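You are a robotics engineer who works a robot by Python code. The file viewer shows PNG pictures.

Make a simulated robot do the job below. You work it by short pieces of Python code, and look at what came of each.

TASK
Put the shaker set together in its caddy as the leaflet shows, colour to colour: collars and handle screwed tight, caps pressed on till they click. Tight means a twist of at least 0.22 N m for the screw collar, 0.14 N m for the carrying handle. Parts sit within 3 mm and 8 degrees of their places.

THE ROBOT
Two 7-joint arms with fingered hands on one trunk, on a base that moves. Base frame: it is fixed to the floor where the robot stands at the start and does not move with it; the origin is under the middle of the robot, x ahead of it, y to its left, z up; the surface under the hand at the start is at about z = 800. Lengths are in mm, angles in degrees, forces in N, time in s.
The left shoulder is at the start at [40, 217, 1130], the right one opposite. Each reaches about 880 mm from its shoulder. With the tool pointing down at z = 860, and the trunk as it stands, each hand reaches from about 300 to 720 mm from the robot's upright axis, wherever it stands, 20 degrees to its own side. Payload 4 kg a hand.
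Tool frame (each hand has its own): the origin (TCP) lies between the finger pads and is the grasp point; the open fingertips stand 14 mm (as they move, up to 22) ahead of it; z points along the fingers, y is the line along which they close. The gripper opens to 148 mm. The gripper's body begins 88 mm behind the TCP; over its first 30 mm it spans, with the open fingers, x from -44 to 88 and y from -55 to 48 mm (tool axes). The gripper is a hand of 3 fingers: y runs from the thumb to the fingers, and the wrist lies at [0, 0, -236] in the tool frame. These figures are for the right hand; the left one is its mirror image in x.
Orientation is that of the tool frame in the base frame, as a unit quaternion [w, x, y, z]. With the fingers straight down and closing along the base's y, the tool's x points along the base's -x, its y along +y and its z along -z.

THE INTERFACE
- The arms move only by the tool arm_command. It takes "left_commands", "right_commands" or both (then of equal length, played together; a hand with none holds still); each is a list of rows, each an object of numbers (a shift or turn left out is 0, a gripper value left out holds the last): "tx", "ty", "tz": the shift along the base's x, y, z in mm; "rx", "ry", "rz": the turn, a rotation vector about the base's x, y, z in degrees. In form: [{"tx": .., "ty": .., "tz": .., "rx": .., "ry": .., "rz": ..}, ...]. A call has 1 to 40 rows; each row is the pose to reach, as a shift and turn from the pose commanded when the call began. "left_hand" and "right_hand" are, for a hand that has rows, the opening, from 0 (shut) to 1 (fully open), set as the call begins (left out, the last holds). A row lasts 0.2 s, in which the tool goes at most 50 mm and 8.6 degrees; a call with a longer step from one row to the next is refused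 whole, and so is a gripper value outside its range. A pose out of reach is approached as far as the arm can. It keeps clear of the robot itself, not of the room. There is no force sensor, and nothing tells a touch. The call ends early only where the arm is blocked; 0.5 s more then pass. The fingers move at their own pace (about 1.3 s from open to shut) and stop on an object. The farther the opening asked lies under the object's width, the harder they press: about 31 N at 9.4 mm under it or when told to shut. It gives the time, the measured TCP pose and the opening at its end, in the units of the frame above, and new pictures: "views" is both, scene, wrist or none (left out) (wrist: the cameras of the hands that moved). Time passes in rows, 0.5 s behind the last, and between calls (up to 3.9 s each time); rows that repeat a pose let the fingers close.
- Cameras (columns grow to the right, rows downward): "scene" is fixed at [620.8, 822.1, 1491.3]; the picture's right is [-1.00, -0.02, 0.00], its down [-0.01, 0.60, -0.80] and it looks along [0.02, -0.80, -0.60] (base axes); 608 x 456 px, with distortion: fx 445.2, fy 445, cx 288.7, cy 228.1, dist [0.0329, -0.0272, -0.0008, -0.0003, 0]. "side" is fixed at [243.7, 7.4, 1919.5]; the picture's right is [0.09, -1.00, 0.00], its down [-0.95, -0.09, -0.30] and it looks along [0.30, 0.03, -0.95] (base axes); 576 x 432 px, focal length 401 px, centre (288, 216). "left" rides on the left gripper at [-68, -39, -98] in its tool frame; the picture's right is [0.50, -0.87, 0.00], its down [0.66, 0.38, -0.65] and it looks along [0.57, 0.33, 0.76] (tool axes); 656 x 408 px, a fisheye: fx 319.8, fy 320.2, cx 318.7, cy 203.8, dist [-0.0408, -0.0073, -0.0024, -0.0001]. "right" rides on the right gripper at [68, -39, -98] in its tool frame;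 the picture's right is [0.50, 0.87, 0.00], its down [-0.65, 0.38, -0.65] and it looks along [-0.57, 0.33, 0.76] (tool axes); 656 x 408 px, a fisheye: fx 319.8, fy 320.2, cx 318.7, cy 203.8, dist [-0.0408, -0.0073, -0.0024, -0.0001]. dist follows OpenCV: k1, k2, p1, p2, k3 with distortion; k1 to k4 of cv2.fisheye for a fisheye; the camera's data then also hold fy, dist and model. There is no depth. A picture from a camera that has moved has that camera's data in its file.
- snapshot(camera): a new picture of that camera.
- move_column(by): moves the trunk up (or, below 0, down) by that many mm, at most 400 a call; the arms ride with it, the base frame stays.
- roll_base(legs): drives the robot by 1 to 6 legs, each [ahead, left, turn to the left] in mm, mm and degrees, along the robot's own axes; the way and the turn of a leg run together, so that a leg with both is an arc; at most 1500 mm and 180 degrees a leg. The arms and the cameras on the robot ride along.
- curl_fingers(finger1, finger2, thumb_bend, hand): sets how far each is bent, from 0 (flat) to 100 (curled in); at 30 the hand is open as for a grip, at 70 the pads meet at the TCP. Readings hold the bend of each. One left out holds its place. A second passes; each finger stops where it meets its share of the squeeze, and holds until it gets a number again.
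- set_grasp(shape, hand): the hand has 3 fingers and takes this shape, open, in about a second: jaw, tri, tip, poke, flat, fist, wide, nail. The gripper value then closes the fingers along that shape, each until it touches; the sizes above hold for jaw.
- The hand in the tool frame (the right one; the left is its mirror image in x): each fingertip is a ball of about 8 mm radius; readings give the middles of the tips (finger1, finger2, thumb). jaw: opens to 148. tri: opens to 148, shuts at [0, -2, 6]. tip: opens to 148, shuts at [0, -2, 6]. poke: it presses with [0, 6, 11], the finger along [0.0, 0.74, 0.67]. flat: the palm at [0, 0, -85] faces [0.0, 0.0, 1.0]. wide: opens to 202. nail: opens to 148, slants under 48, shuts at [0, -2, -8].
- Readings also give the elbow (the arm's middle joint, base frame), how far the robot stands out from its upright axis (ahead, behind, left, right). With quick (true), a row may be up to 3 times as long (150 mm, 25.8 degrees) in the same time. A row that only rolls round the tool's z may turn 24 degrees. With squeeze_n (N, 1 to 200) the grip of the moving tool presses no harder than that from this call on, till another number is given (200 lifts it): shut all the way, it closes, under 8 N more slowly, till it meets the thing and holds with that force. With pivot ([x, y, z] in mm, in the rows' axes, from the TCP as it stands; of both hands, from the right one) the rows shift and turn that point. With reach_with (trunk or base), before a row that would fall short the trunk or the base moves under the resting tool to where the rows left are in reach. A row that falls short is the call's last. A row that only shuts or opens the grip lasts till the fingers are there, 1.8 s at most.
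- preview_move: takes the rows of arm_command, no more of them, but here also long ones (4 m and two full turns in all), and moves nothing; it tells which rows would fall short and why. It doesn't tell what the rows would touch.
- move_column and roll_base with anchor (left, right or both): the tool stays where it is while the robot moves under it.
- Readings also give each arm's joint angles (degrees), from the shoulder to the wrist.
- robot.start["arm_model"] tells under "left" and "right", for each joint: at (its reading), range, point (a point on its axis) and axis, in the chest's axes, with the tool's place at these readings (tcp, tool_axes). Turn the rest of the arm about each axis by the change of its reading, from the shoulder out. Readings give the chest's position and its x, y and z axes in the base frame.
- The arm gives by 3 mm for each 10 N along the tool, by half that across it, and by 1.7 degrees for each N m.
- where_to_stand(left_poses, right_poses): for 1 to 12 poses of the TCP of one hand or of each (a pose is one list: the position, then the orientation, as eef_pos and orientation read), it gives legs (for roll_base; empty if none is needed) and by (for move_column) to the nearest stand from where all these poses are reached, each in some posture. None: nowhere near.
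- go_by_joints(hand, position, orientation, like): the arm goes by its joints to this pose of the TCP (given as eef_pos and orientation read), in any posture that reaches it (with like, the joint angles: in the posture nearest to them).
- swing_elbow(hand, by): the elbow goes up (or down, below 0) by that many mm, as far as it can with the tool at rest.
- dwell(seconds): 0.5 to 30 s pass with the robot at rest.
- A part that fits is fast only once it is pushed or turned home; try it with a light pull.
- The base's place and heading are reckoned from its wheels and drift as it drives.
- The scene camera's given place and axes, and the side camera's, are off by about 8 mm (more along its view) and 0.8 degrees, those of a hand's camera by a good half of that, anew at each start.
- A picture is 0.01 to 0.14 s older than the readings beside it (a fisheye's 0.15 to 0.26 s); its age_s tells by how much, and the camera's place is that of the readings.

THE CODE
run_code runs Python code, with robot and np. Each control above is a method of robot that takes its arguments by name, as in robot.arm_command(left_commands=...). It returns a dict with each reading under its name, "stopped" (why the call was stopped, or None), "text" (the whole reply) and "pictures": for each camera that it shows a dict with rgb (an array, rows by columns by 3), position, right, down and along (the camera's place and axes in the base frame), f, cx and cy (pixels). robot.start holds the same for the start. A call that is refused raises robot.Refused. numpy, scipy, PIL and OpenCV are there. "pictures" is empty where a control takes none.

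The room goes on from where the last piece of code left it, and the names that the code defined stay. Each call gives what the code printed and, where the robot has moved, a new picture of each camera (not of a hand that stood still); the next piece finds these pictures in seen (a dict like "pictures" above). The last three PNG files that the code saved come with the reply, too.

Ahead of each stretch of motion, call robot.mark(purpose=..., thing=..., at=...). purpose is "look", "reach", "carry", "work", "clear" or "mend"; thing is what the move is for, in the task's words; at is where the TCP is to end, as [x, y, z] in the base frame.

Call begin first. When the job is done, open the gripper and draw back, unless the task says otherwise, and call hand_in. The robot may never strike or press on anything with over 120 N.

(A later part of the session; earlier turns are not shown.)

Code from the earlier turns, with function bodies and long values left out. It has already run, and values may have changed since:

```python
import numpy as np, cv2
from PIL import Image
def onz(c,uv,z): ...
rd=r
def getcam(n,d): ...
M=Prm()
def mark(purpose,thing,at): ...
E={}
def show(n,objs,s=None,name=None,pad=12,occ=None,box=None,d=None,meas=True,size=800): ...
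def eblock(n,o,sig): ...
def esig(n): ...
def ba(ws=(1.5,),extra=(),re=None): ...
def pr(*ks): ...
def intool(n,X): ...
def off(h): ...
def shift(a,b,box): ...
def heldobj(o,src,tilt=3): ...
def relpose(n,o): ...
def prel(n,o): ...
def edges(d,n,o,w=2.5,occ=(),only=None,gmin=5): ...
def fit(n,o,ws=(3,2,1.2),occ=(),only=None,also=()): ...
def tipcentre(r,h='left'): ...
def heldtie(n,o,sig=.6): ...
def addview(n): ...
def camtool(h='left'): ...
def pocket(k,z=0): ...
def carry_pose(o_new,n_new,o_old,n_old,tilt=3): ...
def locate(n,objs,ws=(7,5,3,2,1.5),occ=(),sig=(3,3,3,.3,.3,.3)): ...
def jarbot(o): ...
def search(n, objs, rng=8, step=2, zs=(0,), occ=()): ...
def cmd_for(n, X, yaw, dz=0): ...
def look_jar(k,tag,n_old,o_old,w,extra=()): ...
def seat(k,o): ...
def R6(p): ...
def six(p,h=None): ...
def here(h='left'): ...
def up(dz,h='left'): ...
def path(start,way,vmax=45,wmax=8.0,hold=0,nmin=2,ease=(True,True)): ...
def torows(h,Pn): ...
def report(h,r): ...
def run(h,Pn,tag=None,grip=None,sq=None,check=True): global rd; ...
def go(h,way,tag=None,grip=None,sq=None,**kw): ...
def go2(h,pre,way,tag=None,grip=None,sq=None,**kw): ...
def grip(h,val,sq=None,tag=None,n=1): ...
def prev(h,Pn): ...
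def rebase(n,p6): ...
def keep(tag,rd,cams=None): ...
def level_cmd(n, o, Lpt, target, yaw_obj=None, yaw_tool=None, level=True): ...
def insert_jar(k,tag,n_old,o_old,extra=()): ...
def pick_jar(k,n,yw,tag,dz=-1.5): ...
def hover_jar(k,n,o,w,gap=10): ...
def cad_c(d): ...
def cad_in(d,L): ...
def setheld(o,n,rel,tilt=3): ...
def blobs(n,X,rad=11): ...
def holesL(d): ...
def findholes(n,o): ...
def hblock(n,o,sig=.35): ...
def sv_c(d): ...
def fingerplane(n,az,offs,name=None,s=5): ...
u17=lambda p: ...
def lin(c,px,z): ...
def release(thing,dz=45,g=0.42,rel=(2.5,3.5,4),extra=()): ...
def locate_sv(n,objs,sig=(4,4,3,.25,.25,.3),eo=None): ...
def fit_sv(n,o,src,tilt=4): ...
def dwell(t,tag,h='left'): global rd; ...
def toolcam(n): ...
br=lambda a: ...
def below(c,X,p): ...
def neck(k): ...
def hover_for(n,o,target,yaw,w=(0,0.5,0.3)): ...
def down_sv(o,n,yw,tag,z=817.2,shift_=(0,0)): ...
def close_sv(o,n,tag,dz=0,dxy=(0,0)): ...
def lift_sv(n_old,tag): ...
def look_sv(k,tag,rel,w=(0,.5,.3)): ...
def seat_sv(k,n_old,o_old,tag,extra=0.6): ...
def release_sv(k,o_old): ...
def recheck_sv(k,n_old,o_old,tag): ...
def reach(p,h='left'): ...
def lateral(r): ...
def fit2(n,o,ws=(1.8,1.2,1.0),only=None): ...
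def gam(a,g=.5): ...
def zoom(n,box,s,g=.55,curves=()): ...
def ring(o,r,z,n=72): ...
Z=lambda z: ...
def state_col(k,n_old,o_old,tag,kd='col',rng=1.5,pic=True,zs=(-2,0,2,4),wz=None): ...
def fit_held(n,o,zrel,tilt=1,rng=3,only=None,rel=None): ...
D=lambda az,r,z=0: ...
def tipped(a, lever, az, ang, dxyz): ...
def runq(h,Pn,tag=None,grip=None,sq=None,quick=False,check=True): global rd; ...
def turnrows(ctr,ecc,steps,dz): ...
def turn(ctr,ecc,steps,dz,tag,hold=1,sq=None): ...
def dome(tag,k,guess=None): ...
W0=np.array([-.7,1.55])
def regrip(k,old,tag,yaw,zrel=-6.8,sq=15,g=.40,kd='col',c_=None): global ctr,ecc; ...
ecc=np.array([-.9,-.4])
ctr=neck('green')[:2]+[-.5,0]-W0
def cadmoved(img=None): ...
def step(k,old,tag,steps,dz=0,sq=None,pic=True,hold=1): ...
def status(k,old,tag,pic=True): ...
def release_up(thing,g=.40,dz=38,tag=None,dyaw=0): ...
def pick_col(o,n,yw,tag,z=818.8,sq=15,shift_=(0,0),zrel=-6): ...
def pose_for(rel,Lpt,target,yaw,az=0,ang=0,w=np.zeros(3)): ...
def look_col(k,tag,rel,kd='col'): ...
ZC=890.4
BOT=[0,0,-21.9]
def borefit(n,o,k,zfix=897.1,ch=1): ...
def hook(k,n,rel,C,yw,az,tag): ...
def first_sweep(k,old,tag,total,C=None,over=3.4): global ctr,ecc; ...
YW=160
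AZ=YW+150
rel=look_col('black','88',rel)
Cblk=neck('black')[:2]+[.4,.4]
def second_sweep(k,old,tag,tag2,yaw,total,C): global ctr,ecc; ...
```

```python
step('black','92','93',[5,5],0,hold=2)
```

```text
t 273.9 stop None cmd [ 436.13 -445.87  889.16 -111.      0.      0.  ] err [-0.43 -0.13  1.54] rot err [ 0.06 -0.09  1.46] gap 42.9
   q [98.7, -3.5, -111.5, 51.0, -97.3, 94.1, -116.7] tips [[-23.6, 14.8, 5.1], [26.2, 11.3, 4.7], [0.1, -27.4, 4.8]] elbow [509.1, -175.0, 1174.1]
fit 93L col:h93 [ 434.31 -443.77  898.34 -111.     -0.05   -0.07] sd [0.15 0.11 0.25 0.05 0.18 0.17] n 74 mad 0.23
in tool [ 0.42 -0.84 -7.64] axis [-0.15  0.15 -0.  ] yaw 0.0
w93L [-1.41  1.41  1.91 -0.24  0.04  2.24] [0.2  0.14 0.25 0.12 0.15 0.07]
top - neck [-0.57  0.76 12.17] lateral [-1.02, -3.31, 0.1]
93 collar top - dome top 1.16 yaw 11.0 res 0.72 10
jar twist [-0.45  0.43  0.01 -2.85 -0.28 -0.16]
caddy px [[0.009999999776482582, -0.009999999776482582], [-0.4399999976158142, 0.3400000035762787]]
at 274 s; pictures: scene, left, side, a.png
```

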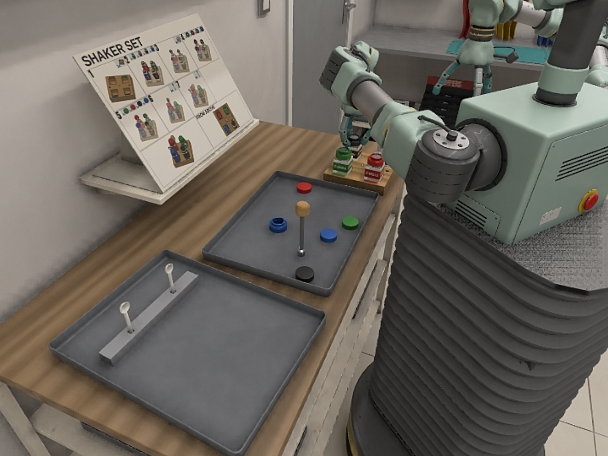

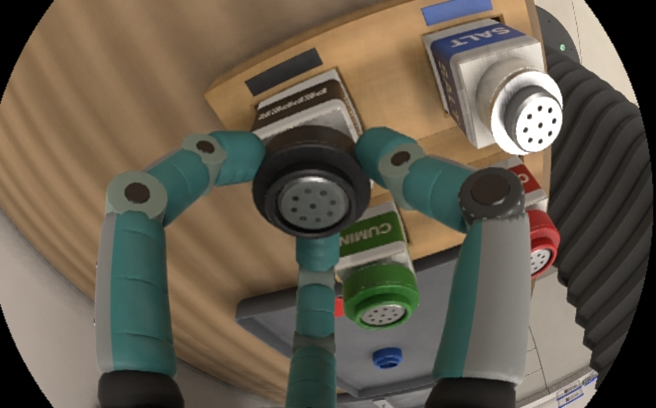

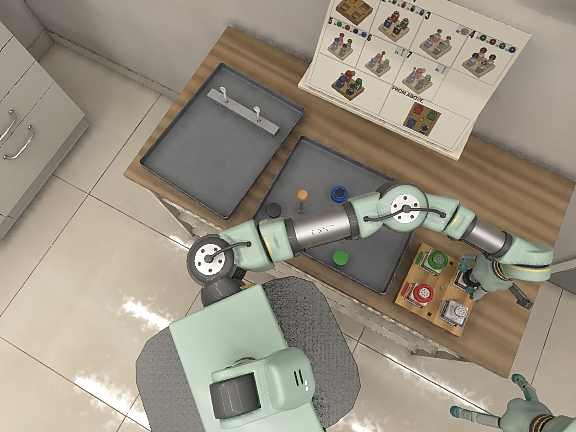

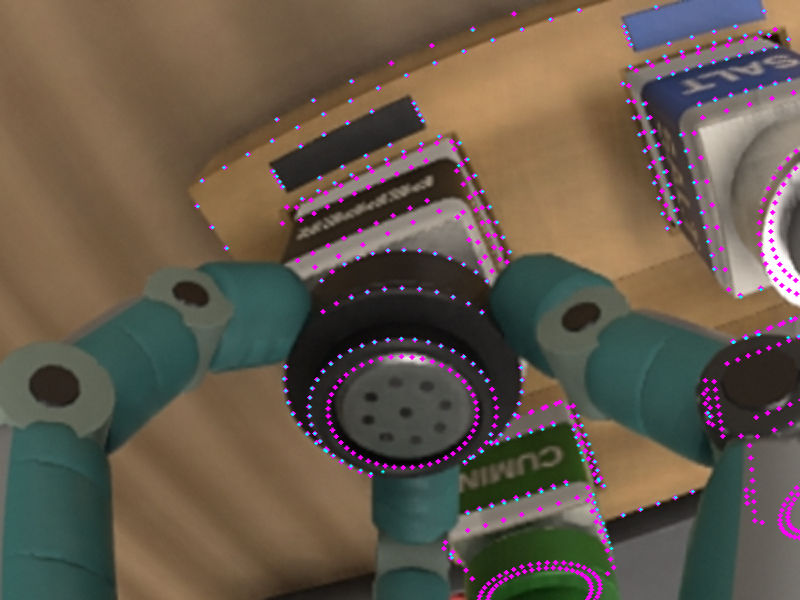

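```python
M.add('col:Pblack',np.r_[Cblk,899.3,0,0,0],[1,1,1,.05,.2,.2])
release_up('black collar',g=.39,dz=42,dyaw=15)
cb=M.v['col:blue'][:2]; a=here()
way=[(a[0]+35,a[1]+55,942,-62),(cb[0]-45,cb[1]-70,930,12),(cb[0]-2,cb[1]-4,885,43),(*cb,858,50)]
Pn=path(here(),way,hold=1,wmax=8.3)
for p in Pn: print(p[:4].round(0),end=';')
mark('reach','blue collar',(*cb,819.5))
run('left',Pn,'94')
n='94L'; L=['col:blue','cap:blue','cap:green']; M.v['w'+n][:3]=[0,1.5,0]
search(n,L,5,1); locate(n,L,ws=(3,2,1.5)); prel(n,'col:blue')
show(n,L,box=(0,0,656,408),s=2,name='a.png')
```

```text
t 276.7 stop None cmd [ 436.13 -445.87  931.16  -96.      0.      0.  ] err [0.27 2.07 1.14] rot err [ 0.4 -0.1 -0. ] gap 59.7
   q [102.5, -3.7, -111.1, 50.1, -96.4, 98.5, -105.9] tips [[-31.8, 18.0, 5.9], [32.1, 18.2, 5.8], [0.3, -37.0, 4.8]] elbow [502.1, -171.1, 1200.9]
[ 439. -442.  933.  -93.];[ 446. -430.  936.  -85.];[ 454. -417.  939.  -76.];[ 464. -403.  941.  -68.];[ 474. -387.  942.  -60.];[ 486. -367.  942.  -52.];[ 501. -344.  941.  -44.];[ 517. -319.  940.  -35.];[ 534. -292.  939.  -27.];[ 551. -264.  938.  -19.];[ 568. -237.  936.  -11.];[ 585. -211.  934.   -2.];[ 600. -187.  932.    6.];[ 614. -166.  929.   14.];[ 628. -145.  922.   22.];[ 641. -125.  911.   30.];[ 651. -110.  895.   39.];[ 655. -103.  872.   47.];[ 656. -101.  858.   50.];[ 656. -101.  858.   50.];t 281.7 stop None cmd [ 655.55 -101.14  858.     50.      0.      0.  ] err [ 0.95  1.54 -2.4 ] rot err [-0.04  0.36 -0.1 ] gap 59.7
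   q [98.9, 65.0, -107.9, 119.2, -120.0, 95.0, 45.4] tips [[-31.8, 18.0, 5.9], [32.1, 18.2, 5.8], [0.3, -37.0, 4.8]] elbow [738.7, 165.4, 1146.9]
w94L [-0.01  2.21 -0.98  0.18  0.25  0.07] [0.18 0.17 0.38 0.17 0.1  0.06]
in tool [ 1.68 -1.6  31.99] axis [ 0.02  0.31 -0.  ] yaw -50.07
at 282 s; pictures: scene, left, side, a.png
```

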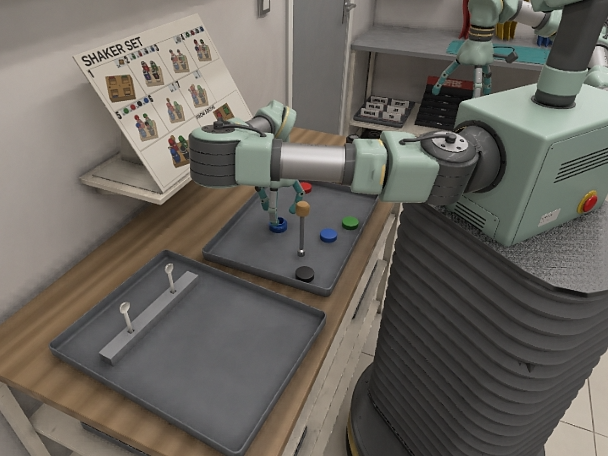

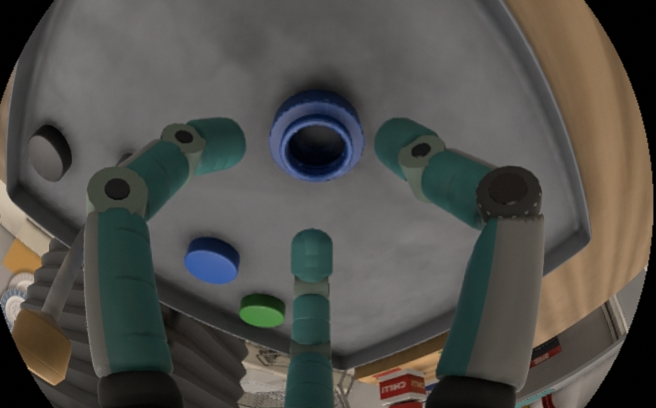

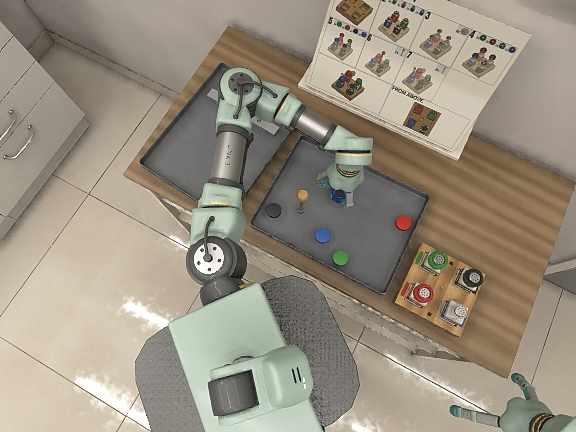

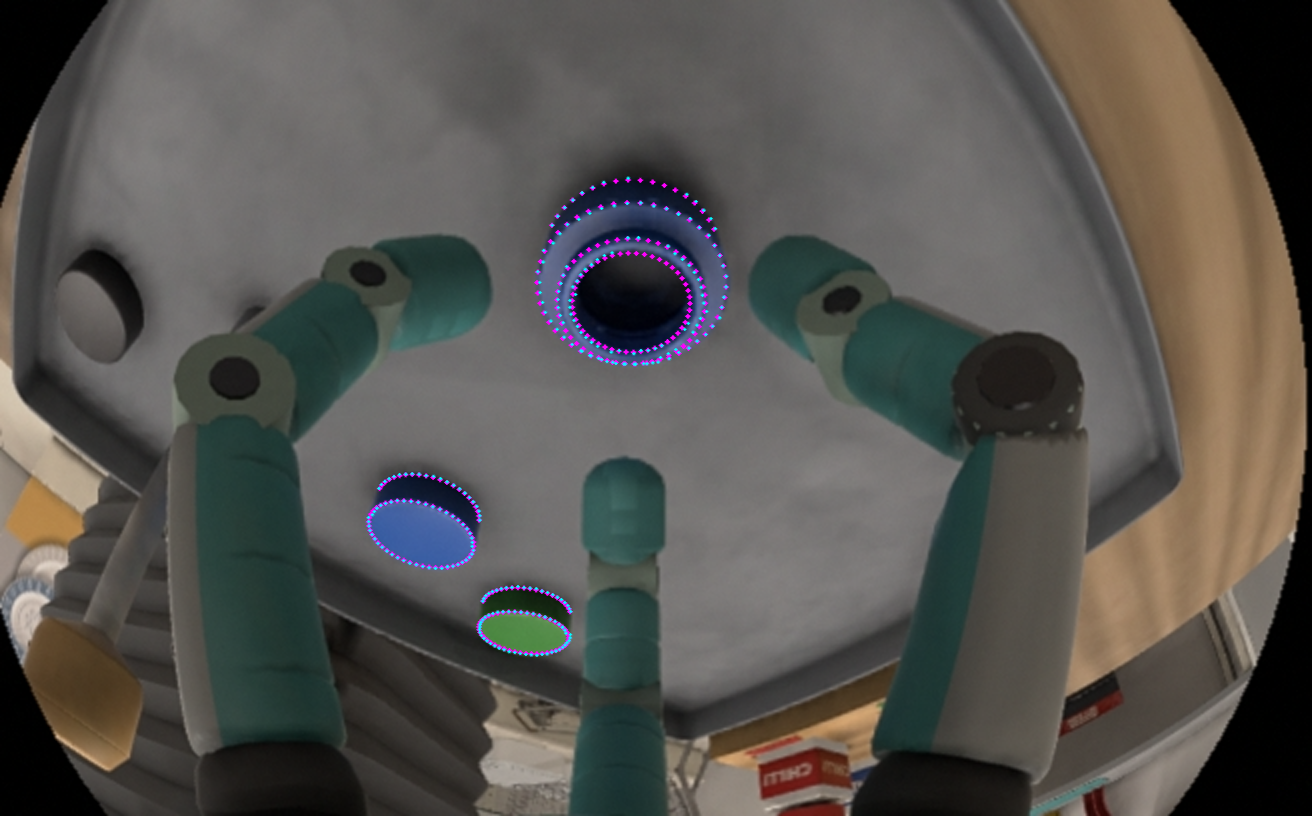

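```python
pick_col('col:blue','94L',50,'95',z=819.5,zrel=-7)
rel=relpose('95L','col:h95'); assert abs(rel[1][2]+7)<2.5 and np.abs(rel[0][:2,2]).max()<.05
YW=158; AZ=YW+150
hv=pose_for(rel,BOT,np.r_[neck('blue')[:2]+D(AZ,1.5)[:2],ZC+8],YW,AZ,7,np.r_[W0,0]); print(hv); a=here()
way=[(a[0],a[1]-2,862,55),(a[0]-35,a[1]-50,925,72),(470,-300,942,118,hv[4]*.3,hv[5]*.3),np.r_[hv[0]+8,hv[1]+7,hv[2]+19,YW-6,hv[4:]],hv]
Pn=path(here(),way,vmax=40,hold=2,wmax=8.2)
for p in Pn: print(p[:4].round(0),end=';')
mark('carry','blue collar',hv-Z(16))
run('left',Pn,'96')
rel=look_col('blue','96',rel); sblu=borefit('96L','col:h96','blue',ch=0)
```

```text
t 283.0 stop None cmd [ 655.56 -103.35  819.5    50.      0.      0.  ] err [ 0.04  1.45 -0.1 ] rot err [-0.04  0.36 -0.1 ] gap 59.7
   q [93.4, 63.8, -108.4, 117.8, -122.4, 90.0, 48.2] tips [[-31.8, 18.0, 5.9], [32.1, 18.2, 5.8], [0.3, -37.0, 4.8]] elbow [739.6, 156.6, 1130.1]
t 284.7 stop None cmd [ 655.56 -103.35  819.5    50.      0.      0.  ] err [-0.06  1.45  0.  ] rot err [ 0.01  0.26 -0.1 ] gap 43.0
   q [93.4, 63.9, -108.4, 117.8, -122.4, 90.0, 48.2] tips [[-23.2, 13.9, 5.5], [23.5, 13.5, 5.4], [-0.2, -28.5, 5.2]] elbow [739.6, 156.6, 1130.1]
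fit 95L col:h95 [ 656.3  -101.51  826.25   50.07    0.56    0.64] sd [0.18 0.09 0.24 0.05 0.37 0.33] n 92 mad 0.26
in tool [-0.2  -0.78 -6.54] axis [ 0.04 -0.54 -0.  ] yaw 0.01
(array([ 0.02, -0.94]), np.float64(27.560959957389972), np.float64(5.366666666666667))
[ 349.13 -411.33  913.57  158.      6.      4.07]
[ 656. -104.  835.   51.];[ 655. -108.  872.   57.];[ 642. -125.  903.   63.];[ 624. -149.  924.   71.];[ 603. -173.  930.   78.];[ 580. -197.  934.   86.];[ 554. -222.  938.   94.];[ 527. -248.  940.  102.];[ 499. -273.  941.  109.];[ 473. -297.  942.  117.];[ 446. -323.  942.  125.];[ 418. -348.  941.  132.];[ 391. -374.  939.  139.];[ 368. -395.  935.  147.];[ 353. -408.  926.  155.];[ 349. -411.  914.  158.];[ 349. -411.  914.  158.];[ 349. -411.  914.  158.];t 289.6 stop None cmd [ 349.13 -411.33  913.57  158.      6.      4.07] err [1.07 0.73 0.13] rot err [ 0.02 -0.08 -0.31] gap 42.8
   q [92.8, -5.7, -90.1, 57.3, -119.0, 114.8, 153.6] tips [[-23.2, 13.9, 5.5], [23.5, 13.5, 5.4], [-0.2, -28.5, 5.2]] elbow [492.9, -181.5, 1143.4]
fit 96L col:h96 [ 349.27 -409.69  920.55  158.23    5.61    3.92] sd [0.1  0.11 0.23 0.05 0.32 0.34] n 113 mad 0.27
in tool [ 0.07 -0.86 -6.48] axis [-0.29 -0.3  -0.  ] yaw 0.22
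w96L [ 0.06  0.98 -1.17 -0.04 -0.03 -0.1 ] [0.19 0.23 0.3  0.14 0.13 0.07]
bottom - neck [ 2.11 -1.75 11.45] tilt [5.58 3.89] jar now [ 0.9  -0.39  0.01  0.26 -0.03 -0.07] sieve [ 1.07  0.15 11.87]
96L sieve-neck [1.49 0.41] r 19.73 [145.  -5.  44.  34.  24.]
at 290 s; pictures: scene, left, side, a.png, b.png
```

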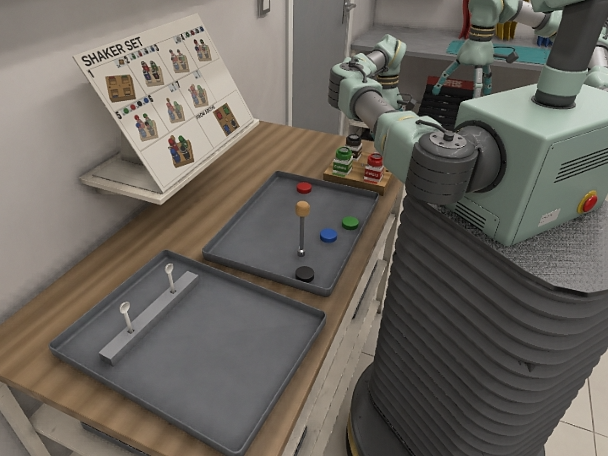

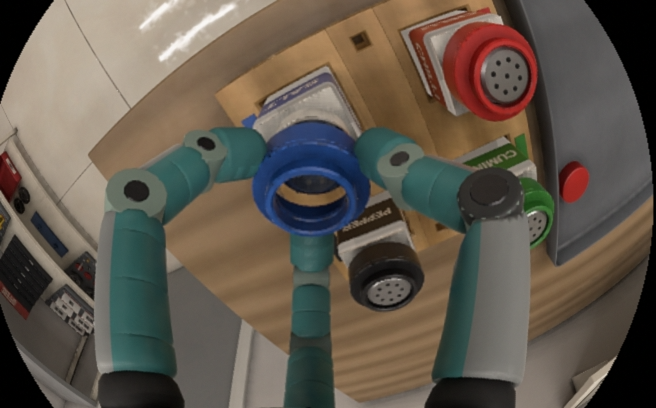

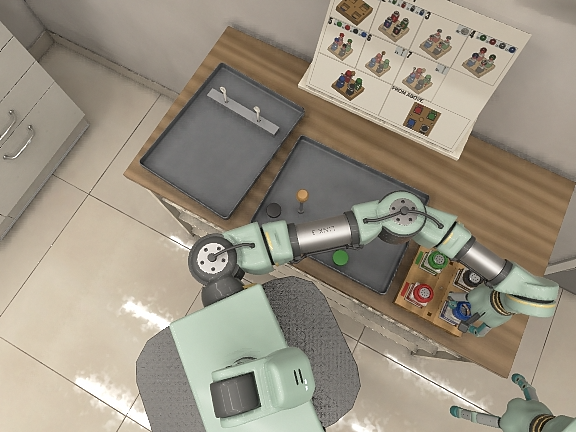

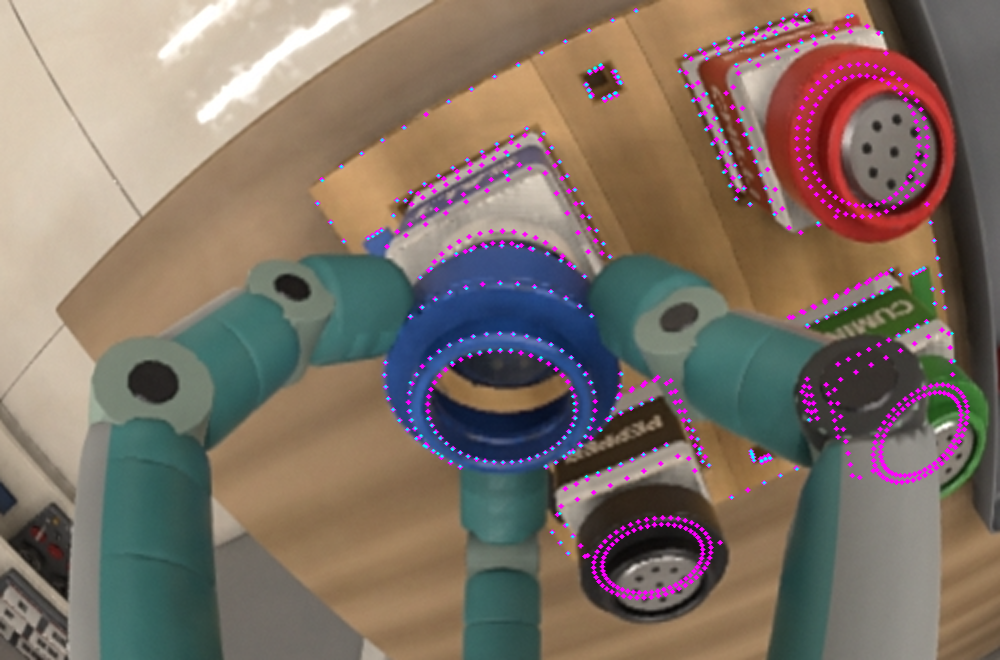

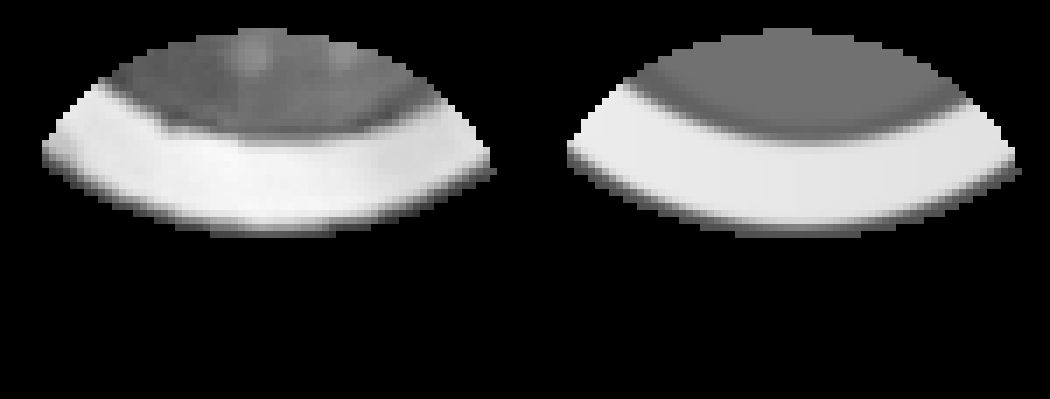

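```python
Cblu=neck('blue')[:2]+[1.3,.2]
ez=hook('blue','96L',rel,Cblu,YW,AZ,'97')
state_col('blue','96L','col:h96','97',zs=(-2,-1,0,1,2),pic=False)
assert M.v['col:h97'][2]<909.3 and np.abs(M.v['col:h97'][4:]).max()<2.2
Cblu=neck('blue')[:2]+[1.0,.1]
first_sweep('blue','97','98',322,C=Cblu)
status('blue','97','98')
```

```text
t 291.9 stop None cmd [ 347.29 -407.93  900.49  158.      0.      0.  ] err [1.01 2.83 2.41] rot err [-0.2   0.16 -0.26] gap 43.4
   q [91.5, -2.6, -89.7, 69.4, -124.5, 110.1, 164.6] tips [[-23.2, 13.9, 5.5], [24.1, 13.2, 5.1], [-0.2, -28.5, 5.2]] elbow [511.1, -172.4, 1135.7]
fit 97L col:h97 [ 347.68 -405.77  909.89  158.32   -1.5     0.  ] sd [0.1  0.13 0.2  0.05 0.31 0.32] n 108 mad 0.14
in tool [-0.13 -1.22 -6.99] axis [-0.52 -1.36 -0.  ] yaw 0.43
fit 97L col:h97 [ 347.68 -405.77  909.89  158.32   -1.5     0.  ] sd [0.1  0.13 0.2  0.05 0.31 0.32] n 108 mad 0.14
in tool [-0.13 -1.22 -6.99] axis [-0.52 -1.36 -0.  ] yaw 0.43
w97L [ 0.05  2.52  0.72 -0.06 -0.04 -0.13] [0.15 0.2  0.28 0.15 0.14 0.07]
top - neck [ 1.24  2.16 22.49] bottom [1.24 1.58 0.63] tilt [-1.52 -0.01] tips (array([ 0.24, -0.82]), np.float64(27.678859069027467), np.float64(5.266666666666667)) lateral [-0.44, -0.62, -0.2]
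max step 21.324503311258276 dz -7.80059826478273
t 296.3 stop None cmd [ 347.64 -408.91  891.69 -164.      0.      0.  ] err [0.56 0.91 1.91] rot err [0.  0.  0.1] gap 44.5
   q [102.6, -5.1, -111.0, 68.5, -95.8, 88.9, -151.1] tips [[-23.2, 13.9, 5.5], [24.0, 15.2, 5.6], [-0.2, -28.5, 5.2]] elbow [491.6, -175.4, 1194.8]
fit 98L col:h98 [ 347.29 -405.59  901.5  -164.     -0.04   -0.03] sd [0.16 0.08 0.25 0.05 0.18 0.17] n 71 mad 0.21
in tool [-0.16 -0.87 -7.9 ] axis [ 0.    0.03 -0.  ] yaw 0.01
w98L [0.39 1.73 0.52 0.09 0.09 0.79] [0.13 0.2  0.25 0.13 0.12 0.06]
top - neck [ 1.19 -0.01 14.4 ] lateral [-0.44, 1.16, -0.2]
98 collar top - dome top 2.86 yaw 21.4 res 0.27 9
jar twist [ 1.09 -0.22  0.04  0.17 -0.   -0.04]
caddy px [[-0.28999999165534973, 0.5699999928474426], [-0.6100000143051147, 0.4399999976158142]]
at 296 s; pictures: scene, left, side, a.png
```

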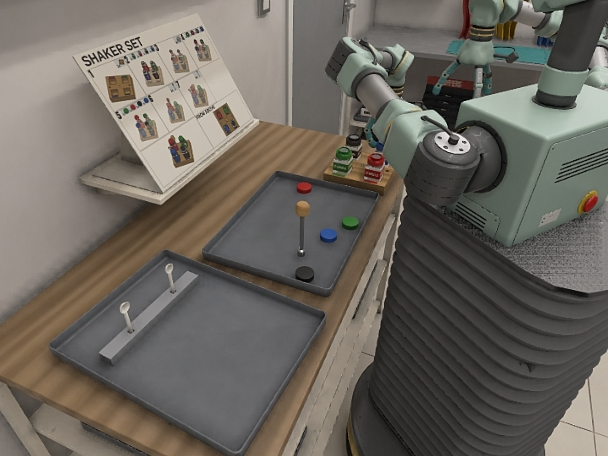

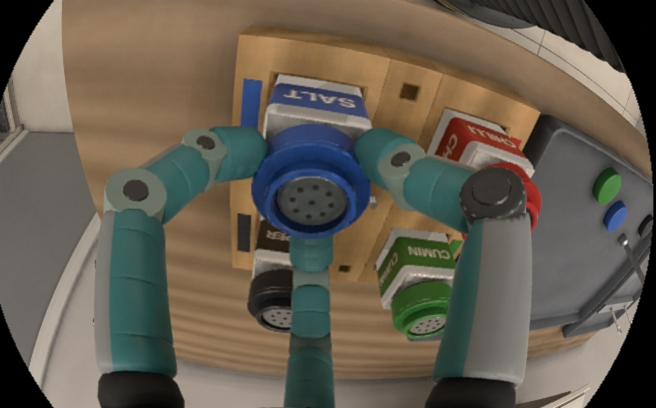

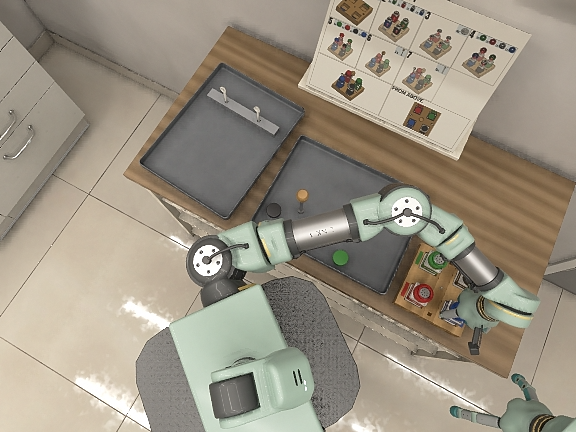

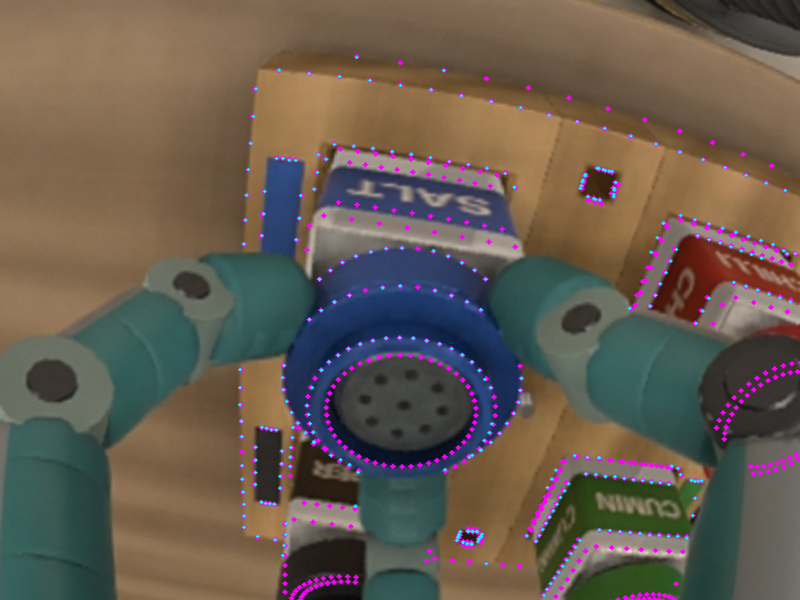

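```python
second_sweep('blue','98','99','100',156,270,Cblu)
```

```text
t 300.4 stop None cmd [ 348.13 -407.84  894.6   156.      0.      0.  ] err [ 1.47  1.14 -0.4 ] rot err [ 0.36  0.04 -0.01] gap 58.5
   q [91.4, -2.7, -91.3, 68.9, -123.0, 108.4, 163.2] tips [[-31.9, 18.5, 6.0], [32.5, 18.1, 5.9], [-0.2, -38.3, 5.9]] elbow [512.2, -174.5, 1135.4]
t 302.0 stop None cmd [ 348.13 -407.84  894.6   156.      0.      0.  ] err [ 1.27  0.94 -0.6 ] rot err [ 0.25  0.06 -0.01] gap 42.5
   q [91.4, -2.7, -91.3, 69.0, -123.0, 108.3, 163.2] tips [[-26.6, 15.2, 5.0], [24.6, 14.2, 5.3], [-0.3, -27.9, 4.8]] elbow [512.2, -174.5, 1135.4]
fit 99L col:h99 [ 346.13 -405.73  902.66  156.     -1.03    0.44] sd [0.1  0.13 0.2  0.05 0.32 0.33] n 99 mad 0.20
in tool [-1.41  0.02 -8.06] axis [-0.02 -1.12 -0.  ] yaw 0.01
t 306.4 stop None cmd [ 348.2  -406.65  889.15 -114.      0.      0.  ] err [0.9  1.25 2.05] rot err [-0.06  0.1   0.74] gap 41.4
   q [101.6, -4.4, -109.8, 69.6, -97.8, 89.3, -99.6] tips [[-23.6, 16.6, 6.2], [22.5, 14.3, 5.6], [0.6, -28.3, 5.6]] elbow [500.6, -175.7, 1190.2]
fit 100L col:h100 [ 346.04 -406.66  899.83 -114.     -0.04    0.12] sd [0.15 0.1  0.24 0.05 0.17 0.17] n 76 mad 0.26
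in tool [-2.02 -0.7  -8.63] axis [ 0.08  0.09 -0.  ] yaw 0.01
w100L [ 0.66  2.04  1.04 -0.24  0.24  0.68] [0.16 0.16 0.24 0.13 0.15 0.07]
top - neck [ 1.02  0.23 13.12] lateral [-2.58, 1.13, 0.6]
100 collar top - dome top 0.72 yaw 17.6 res 0.30 9
jar twist [ 0.87  0.27  0.07 -1.95 -0.29  0.36]
Traceback (most recent call last):
  File "code153", line 7, in second_sweep
    runq('left',list(rows)+[rows[-1]]*2,tag2); status(k,tag,tag2)
                                               ~~~~~~^^^^^^^^^^^^
  File "code136", line 16, in status
    print('jar twist',(M.v['jar:t']-M.v[J_]).round(2)); cadmoved()
                                                        ~~~~~~~~^^
  File "code132", line 4, in cadmoved
    print('caddy px',[shift(REF['side'],img,b)[0].round(2).tolist() for b in((438,312,470,338),(394,288,425,316))])
                      ~~~~~^^^^^^^^^^^^^^^^^^^
  File "code25", line 7, in shift
    W=np.eye(2,3,dtype=np.float32); cc,W=cv2.findTransformECC(A,B,W,cv2.MOTION_TRANSLATION,(3,100,1e-6),None,3); return W[:,2],cc
                                         ~~~~~~~~~~~~~~~~~~~~^^^^^^^^^^^^^^^^^^^^^^^^^^^^^^^^^^^^^^^^^^^^^^^^^^
cv2.error: OpenCV(4.12.0) /io/opencv/modules/video/src/ecc.cpp:589: error: (-7:Iterations do not converge) The algorithm stopped before its convergence. The correlation is going to be minimized. Images may be uncorrelated or non-overlapped in function 'findTransformECC'
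at 306 s; pictures: scene, left, side
```

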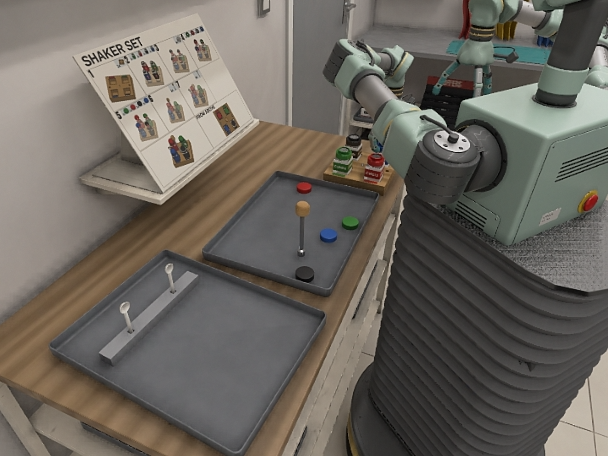

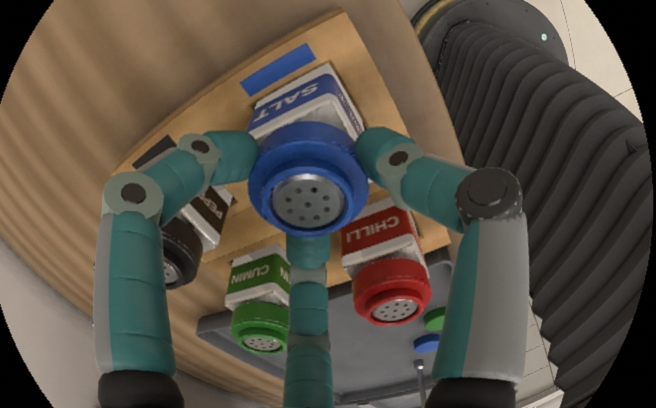

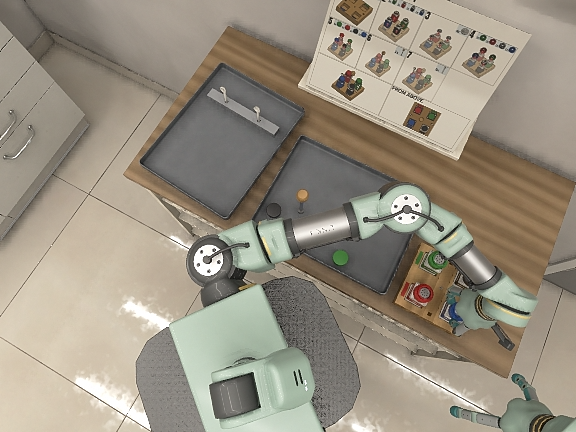

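```python
def cadmoved(img=None): pass
step('blue','100','101',[4,4],0,hold=2)
```

```text
t 307.6 stop None cmd [ 348.36 -406.67  889.15 -122.      0.      0.  ] err [0.84 0.97 1.65] rot err [-0.04 -0.16  1.33] gap 41.6
   q [101.8, -4.6, -110.2, 69.3, -97.5, 89.3, -107.3] tips [[-25.1, 15.1, 5.2], [22.4, 13.1, 5.0], [0.6, -28.3, 5.6]] elbow [498.1, -173.3, 1194.5]
fit 101L col:h101 [ 347.37 -405.79  899.7  -122.     -0.11    0.14] sd [0.16 0.09 0.25 0.05 0.18 0.17] n 72 mad 0.33
in tool [-1.91 -0.8  -8.89] axis [-0.16 -0.01 -0.  ] yaw 0.01
w101L [ 0.73  1.71  0.59 -0.05  0.17  1.3 ] [0.15 0.18 0.25 0.14 0.14 0.09]
top - neck [ 1.02  0.2  12.92] lateral [-0.53, 0.14, 0.6]
101 collar top - dome top 0.75 yaw 16.2 res 0.37 9
jar twist [ 0.91  0.14  0.05 -2.01 -0.27  0.35]
at 308 s; pictures: scene, left, side, a.png
```

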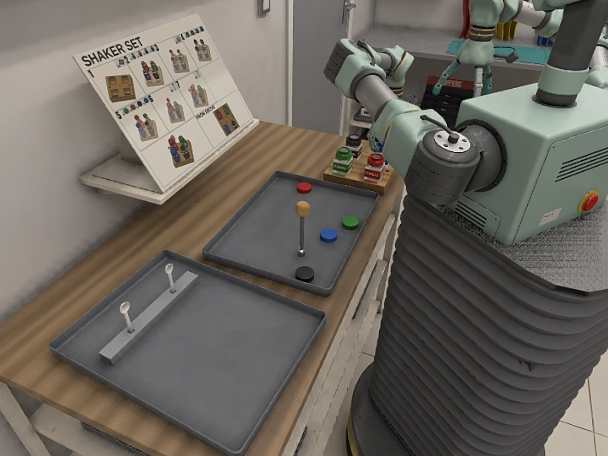

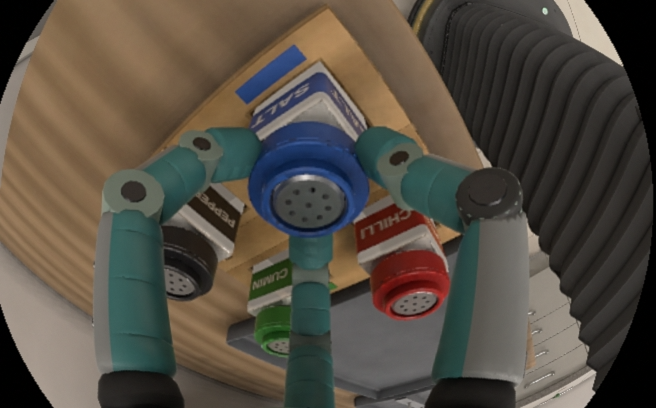

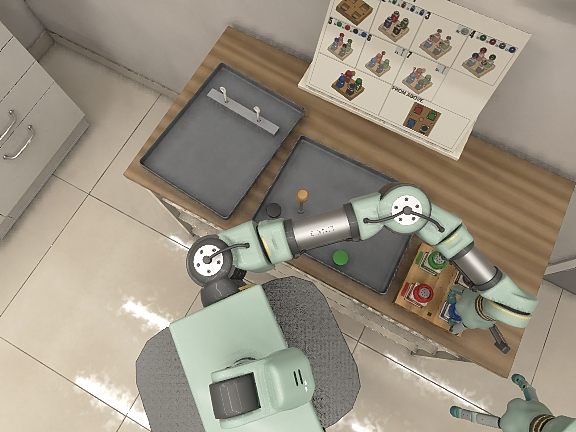

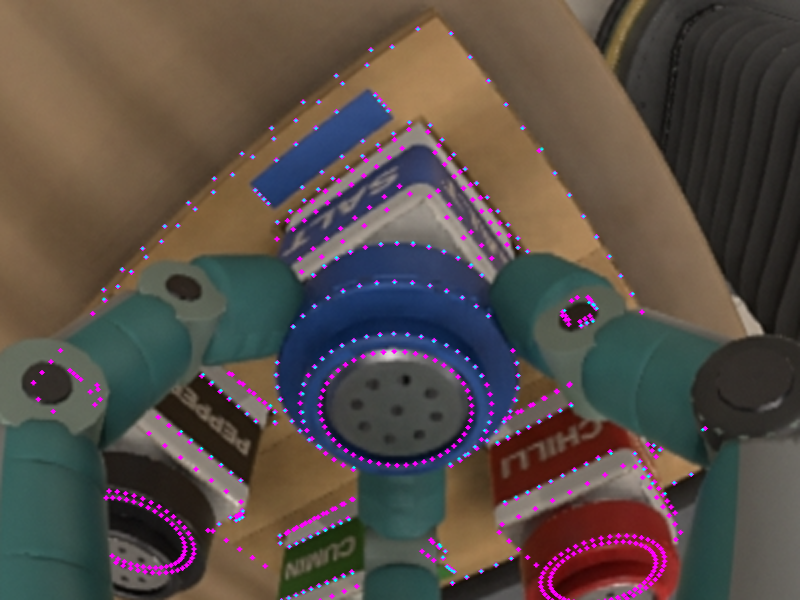

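```python
M.add('col:Pblue',np.r_[Cblu,899.3,0,0,0],[1,1,1,.05,.2,.2])
release_up('blue collar',g=.38,dz=42,dyaw=10)
U=lambda az:np.array([np.cos(np.radians(az)),np.sin(np.radians(az))])
cg=M.v['cap:green'][:2]; gg=cg-2.5*U(157.3); a=here()
way=[(a[0]+28,a[1]+55,940,-98),(gg[0]-18,gg[1]-50,922,-66),(gg[0],gg[1]-3,880,-55),(*gg,852,-52.7)]
Pn=path(here(),way,hold=1,wmax=8.3)
for p in Pn: print(p[:4].round(0),end=';')
mark('reach','green cap',(*gg,818.5))
run('left',Pn,'102',grip=.32)
n='102L'; L=['cap:green','cap:blue','cap:black']; M.v['w'+n][:3]=[0,1.5,0]
search(n,L,5,1); locate(n,L,ws=(3,2,1.5)); prel(n,'cap:green')
show(n,L,box=(0,0,656,408),s=2,name='a.png')
```

```text
t 310.2 stop None cmd [ 348.36 -406.67  931.15 -112.      0.      0.  ] err [ 1.44  1.97 -0.65] rot err [ 0.38 -0.16 -0.02] gap 56.4
   q [105.8, -4.5, -108.9, 68.8, -95.6, 93.2, -101.3] tips [[-30.3, 17.7, 7.0], [31.4, 17.7, 5.6], [-0.3, -36.1, 5.9]] elbow [495.8, -168.2, 1215.6]
[ 354. -395.  934. -109.];[ 370. -365.  939. -101.];[ 387. -328.  940.  -93.];[ 404. -289.  938.  -87.];[ 421. -250.  935.  -80.];[ 436. -211.  930.  -74.];[ 452. -172.  923.  -67.];[ 466. -137.  905.  -60.];[ 472. -118.  869.  -54.];[ 472. -117.  852.  -53.];[ 472. -117.  852.  -53.];t 313.5 stop None cmd [ 472.03 -116.79  852.    -52.7     0.      0.  ] err [ 0.87  1.79 -1.5 ] rot err [ 0.36  0.21 -0.02] gap 46.9
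   q [99.8, 40.8, -111.5, 138.5, -122.4, 88.8, -11.3] tips [[-27.0, 16.4, 6.2], [27.3, 16.4, 5.5], [-0.5, -31.2, 6.8]] elbow [707.1, 14.7, 1166.8]
w102L [ 1.25  2.89 -1.32  0.19 -0.29 -0.16] [0.21 0.23 0.38 0.15 0.23 0.1 ]
in tool [ 0.64 -4.21 34.8 ] axis [-0.03  0.35 -0.  ] yaw 52.86
at 313 s; pictures: scene, left, side, a.png
```

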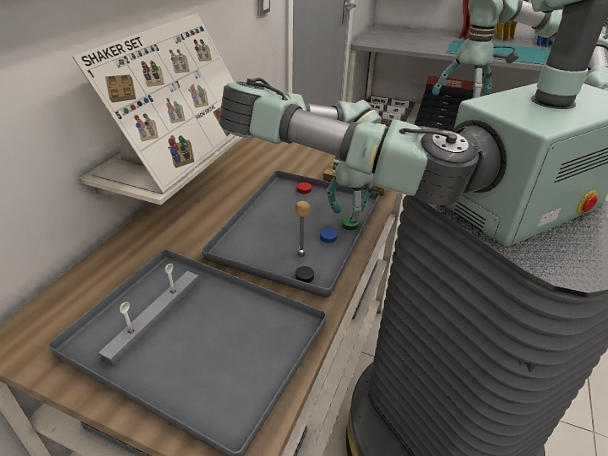

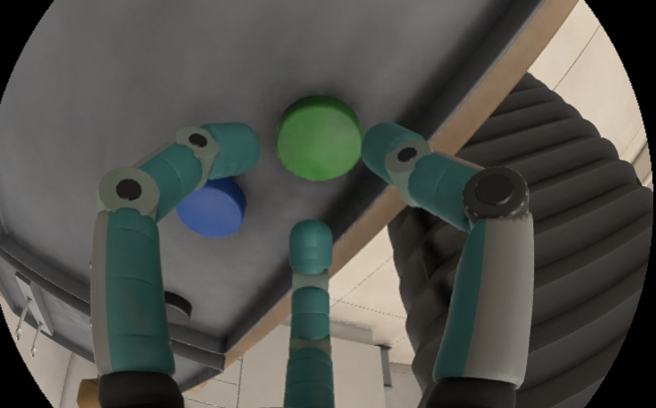

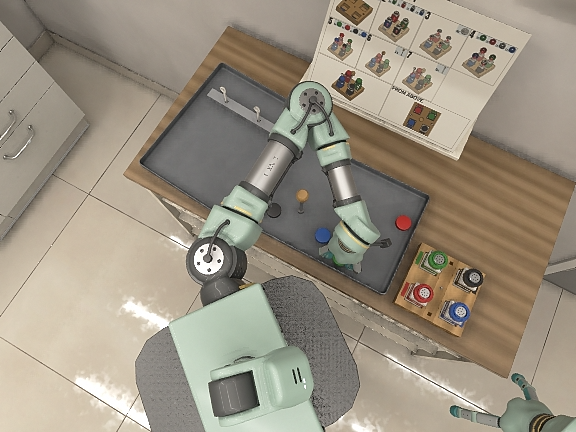

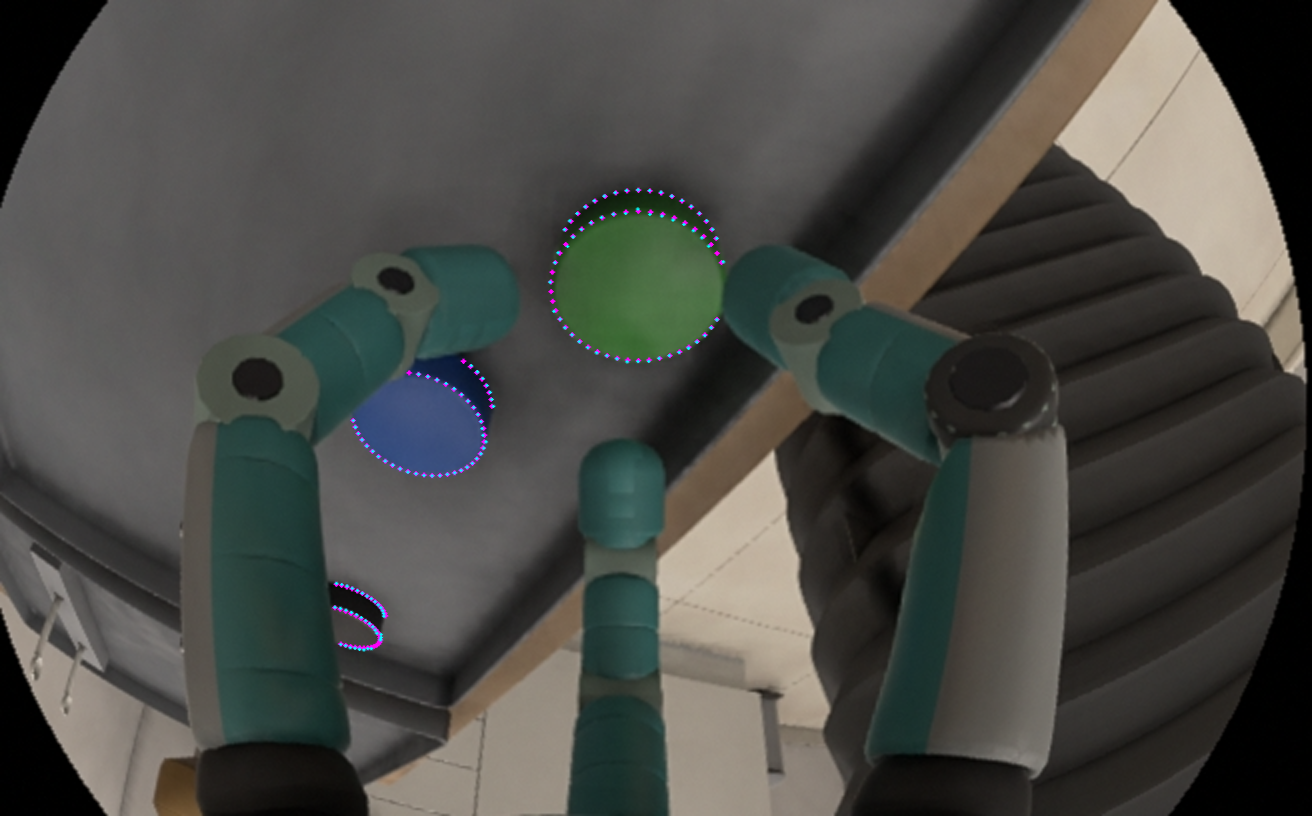

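```python
c=getcam('102L',M.v)
for p in[(498,50),(445,120),(360,219)]: print(p,((onz(c,p,822)[:2]-cg)@U(157.3)).round(1))
def pick_cap(o,n,yw,tag,z=818.4,sq=12,shift_=(0,0)):
    w=M.v['w'+n]; t=np.r_[M.v[o][:2]-w[:2]+shift_,z-w[2]]
    go('left',[(t[0],t[1],835,yw),(*t,yw)],vmax=14)
    grip('left',0,sq,tag,n=1)
    m=tag+'L'; M.v['w'+m]=w.copy(); h='cap:h'+tag
    fit_held(m,h,2.5,rng=2); print(tipcentre(rd)); show(m,[h],box=(200,80,430,290),s=3,name='a.png')
```

```text
(498, 50) 38.1
(445, 120) 39.8
(360, 219) 41.1
at 313 s; pictures: none, as the robot has not moved
```

```python
pick_cap('cap:green','102L',-52.7,'103',z=818.0,shift_=-.5*U(157.3))
```

```text
t 314.7 stop None cmd [ 468.93 -118.91  819.32  -52.7     0.      0.  ] err [ 1.27  0.21 -0.42] rot err [ 0.36  0.21 -0.02] gap 46.9
   q [95.3, 39.4, -113.6, 137.0, -127.6, 87.2, -9.2] tips [[-27.0, 16.4, 6.2], [27.3, 16.4, 5.5], [-0.5, -31.2, 6.8]] elbow [703.1, 9.8, 1143.3]
t 315.8 stop None cmd [ 468.93 -118.91  819.32  -52.7     0.      0.  ] err [ 1.27  0.21 -0.42] rot err [ 0.36  0.21 -0.02] gap 39.3
   q [95.3, 39.4, -113.6, 137.0, -127.7, 87.1, -9.2] tips [[-23.1, 13.3, 4.9], [22.4, 12.6, 5.8], [-0.2, -26.6, 4.7]] elbow [703.1, 9.8, 1143.3]
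fit 103L cap:h103 [ 470.57 -117.73  818.26  -52.86   -1.15    0.49] sd [0.12 0.26 0.37 0.05 0.53 0.63] n 41 mad 0.27
in tool [-1.6  -0.72 -0.26] axis [ 0.59  1.43 -0.  ] yaw 0.01
(array([-0.55, -0.28]), np.float64(26.321008499997433), np.float64(5.133333333333333))
at 316 s; pictures: scene, left, side, a.png
```

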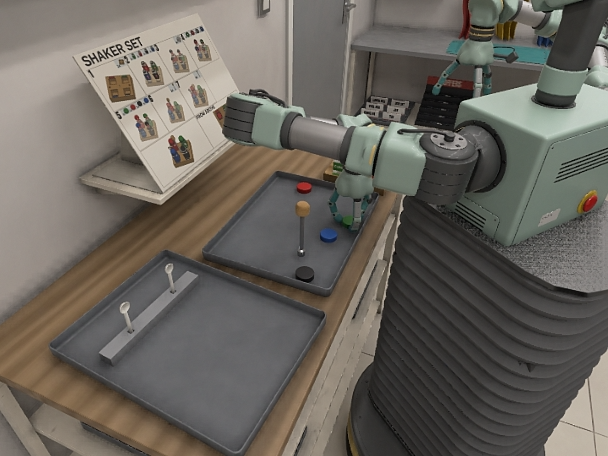

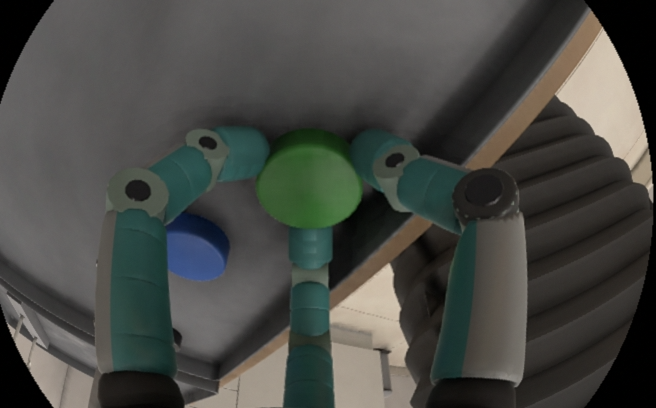

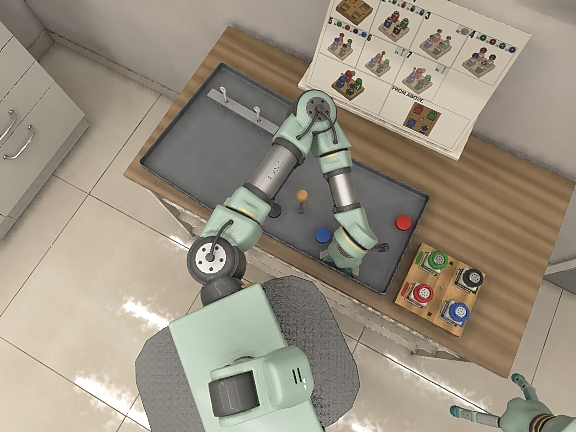

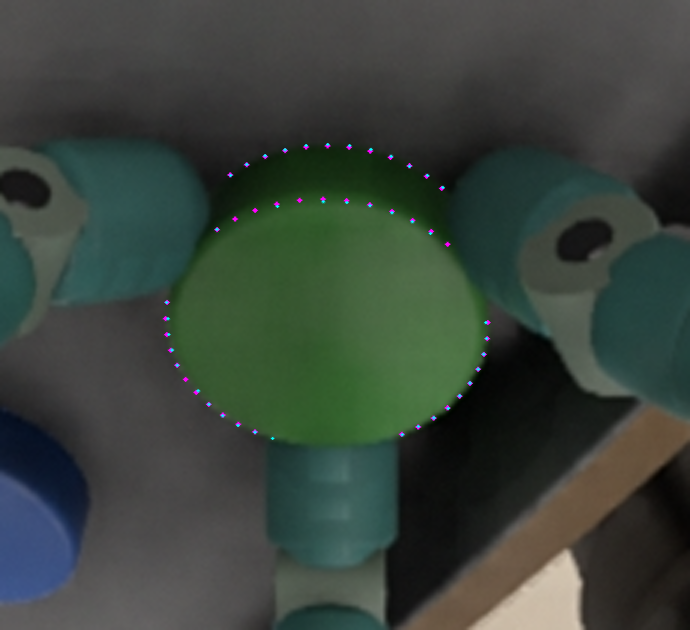

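```python
n='103L'; rel=relpose(n,'cap:h103'); locate(n,['cap:blue'],ws=(3,2,1.5),sig=(1.5,1.5,1.5,.15,.15,.15)); setheld('cap:h103',n,rel,1); print(M.v['cap:h103'])
VS=[('56L','cap:red'),('78L','cap:black'),('86L','cap:green'),('94L','cap:blue'),('94L','cap:green'),('102L','cap:green'),('102L','cap:blue')]
save={k:v.copy() for k,v in M.v.items()}
for n_,o in VS+[('103L','cap:h103')]:
    E[n_,o]=edges(M.v,n_,o,1.5,gmin=3); r=eblock(n_,o,1)[0](M.v); i=0; s=''
    for a_,idx,_,_ in E[n_,o]: s+=' %s n%d mean %.2f'%(a_,len(idx),r[i:i+len(idx)].mean()); i+=len(idx)
    print(n_,o,s)
A=[zoom('103L',(245,115,375,240),7,.6,curves=[(ring('cap:h103',20.84,0),(255,0,255)),(ring('cap:h103',20.84,-12.64),(255,255,0))]),zoom('102L',(255,75,385,200),7,.6,curves=[(ring('cap:green',20.84,0),(255,0,255)),(ring('cap:green',20.84,-12.64),(255,255,0))])]
Image.fromarray(np.hstack(A)).save('a.png')
Image.fromarray(zoom('86L',(95,70,185,165),9,.6,curves=[(ring('cap:green',20.84,0),(255,0,255)),(ring('cap:green',20.84,-12.64),(255,255,0))])).save('b.png')
```

```text
w103L [ 0.52  1.03  0.35  0.01 -0.    0.01] [0.29 0.86 0.69 0.14 0.15 0.15]
[ 469.84 -119.58  819.94  -52.68   -1.33    0.77]
56L cap:red  top n48 mean 0.01 bot n21 mean 0.39
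78L cap:black  top n39 mean -0.32 bot n21 mean 0.41
86L cap:green  top n39 mean -0.24 bot n18 mean 0.71
94L cap:blue  top n48 mean 0.02 bot n22 mean 0.40
94L cap:green  top n48 mean 0.20 bot n22 mean 0.33
102L cap:green  top n42 mean 0.08 bot n18 mean 0.28
102L cap:blue  top n36 mean 0.03 bot n8 mean 0.58
103L cap:h103  top n31 mean -0.17 bot n11 mean 0.31
at 316 s; pictures: a.png, b.png
```

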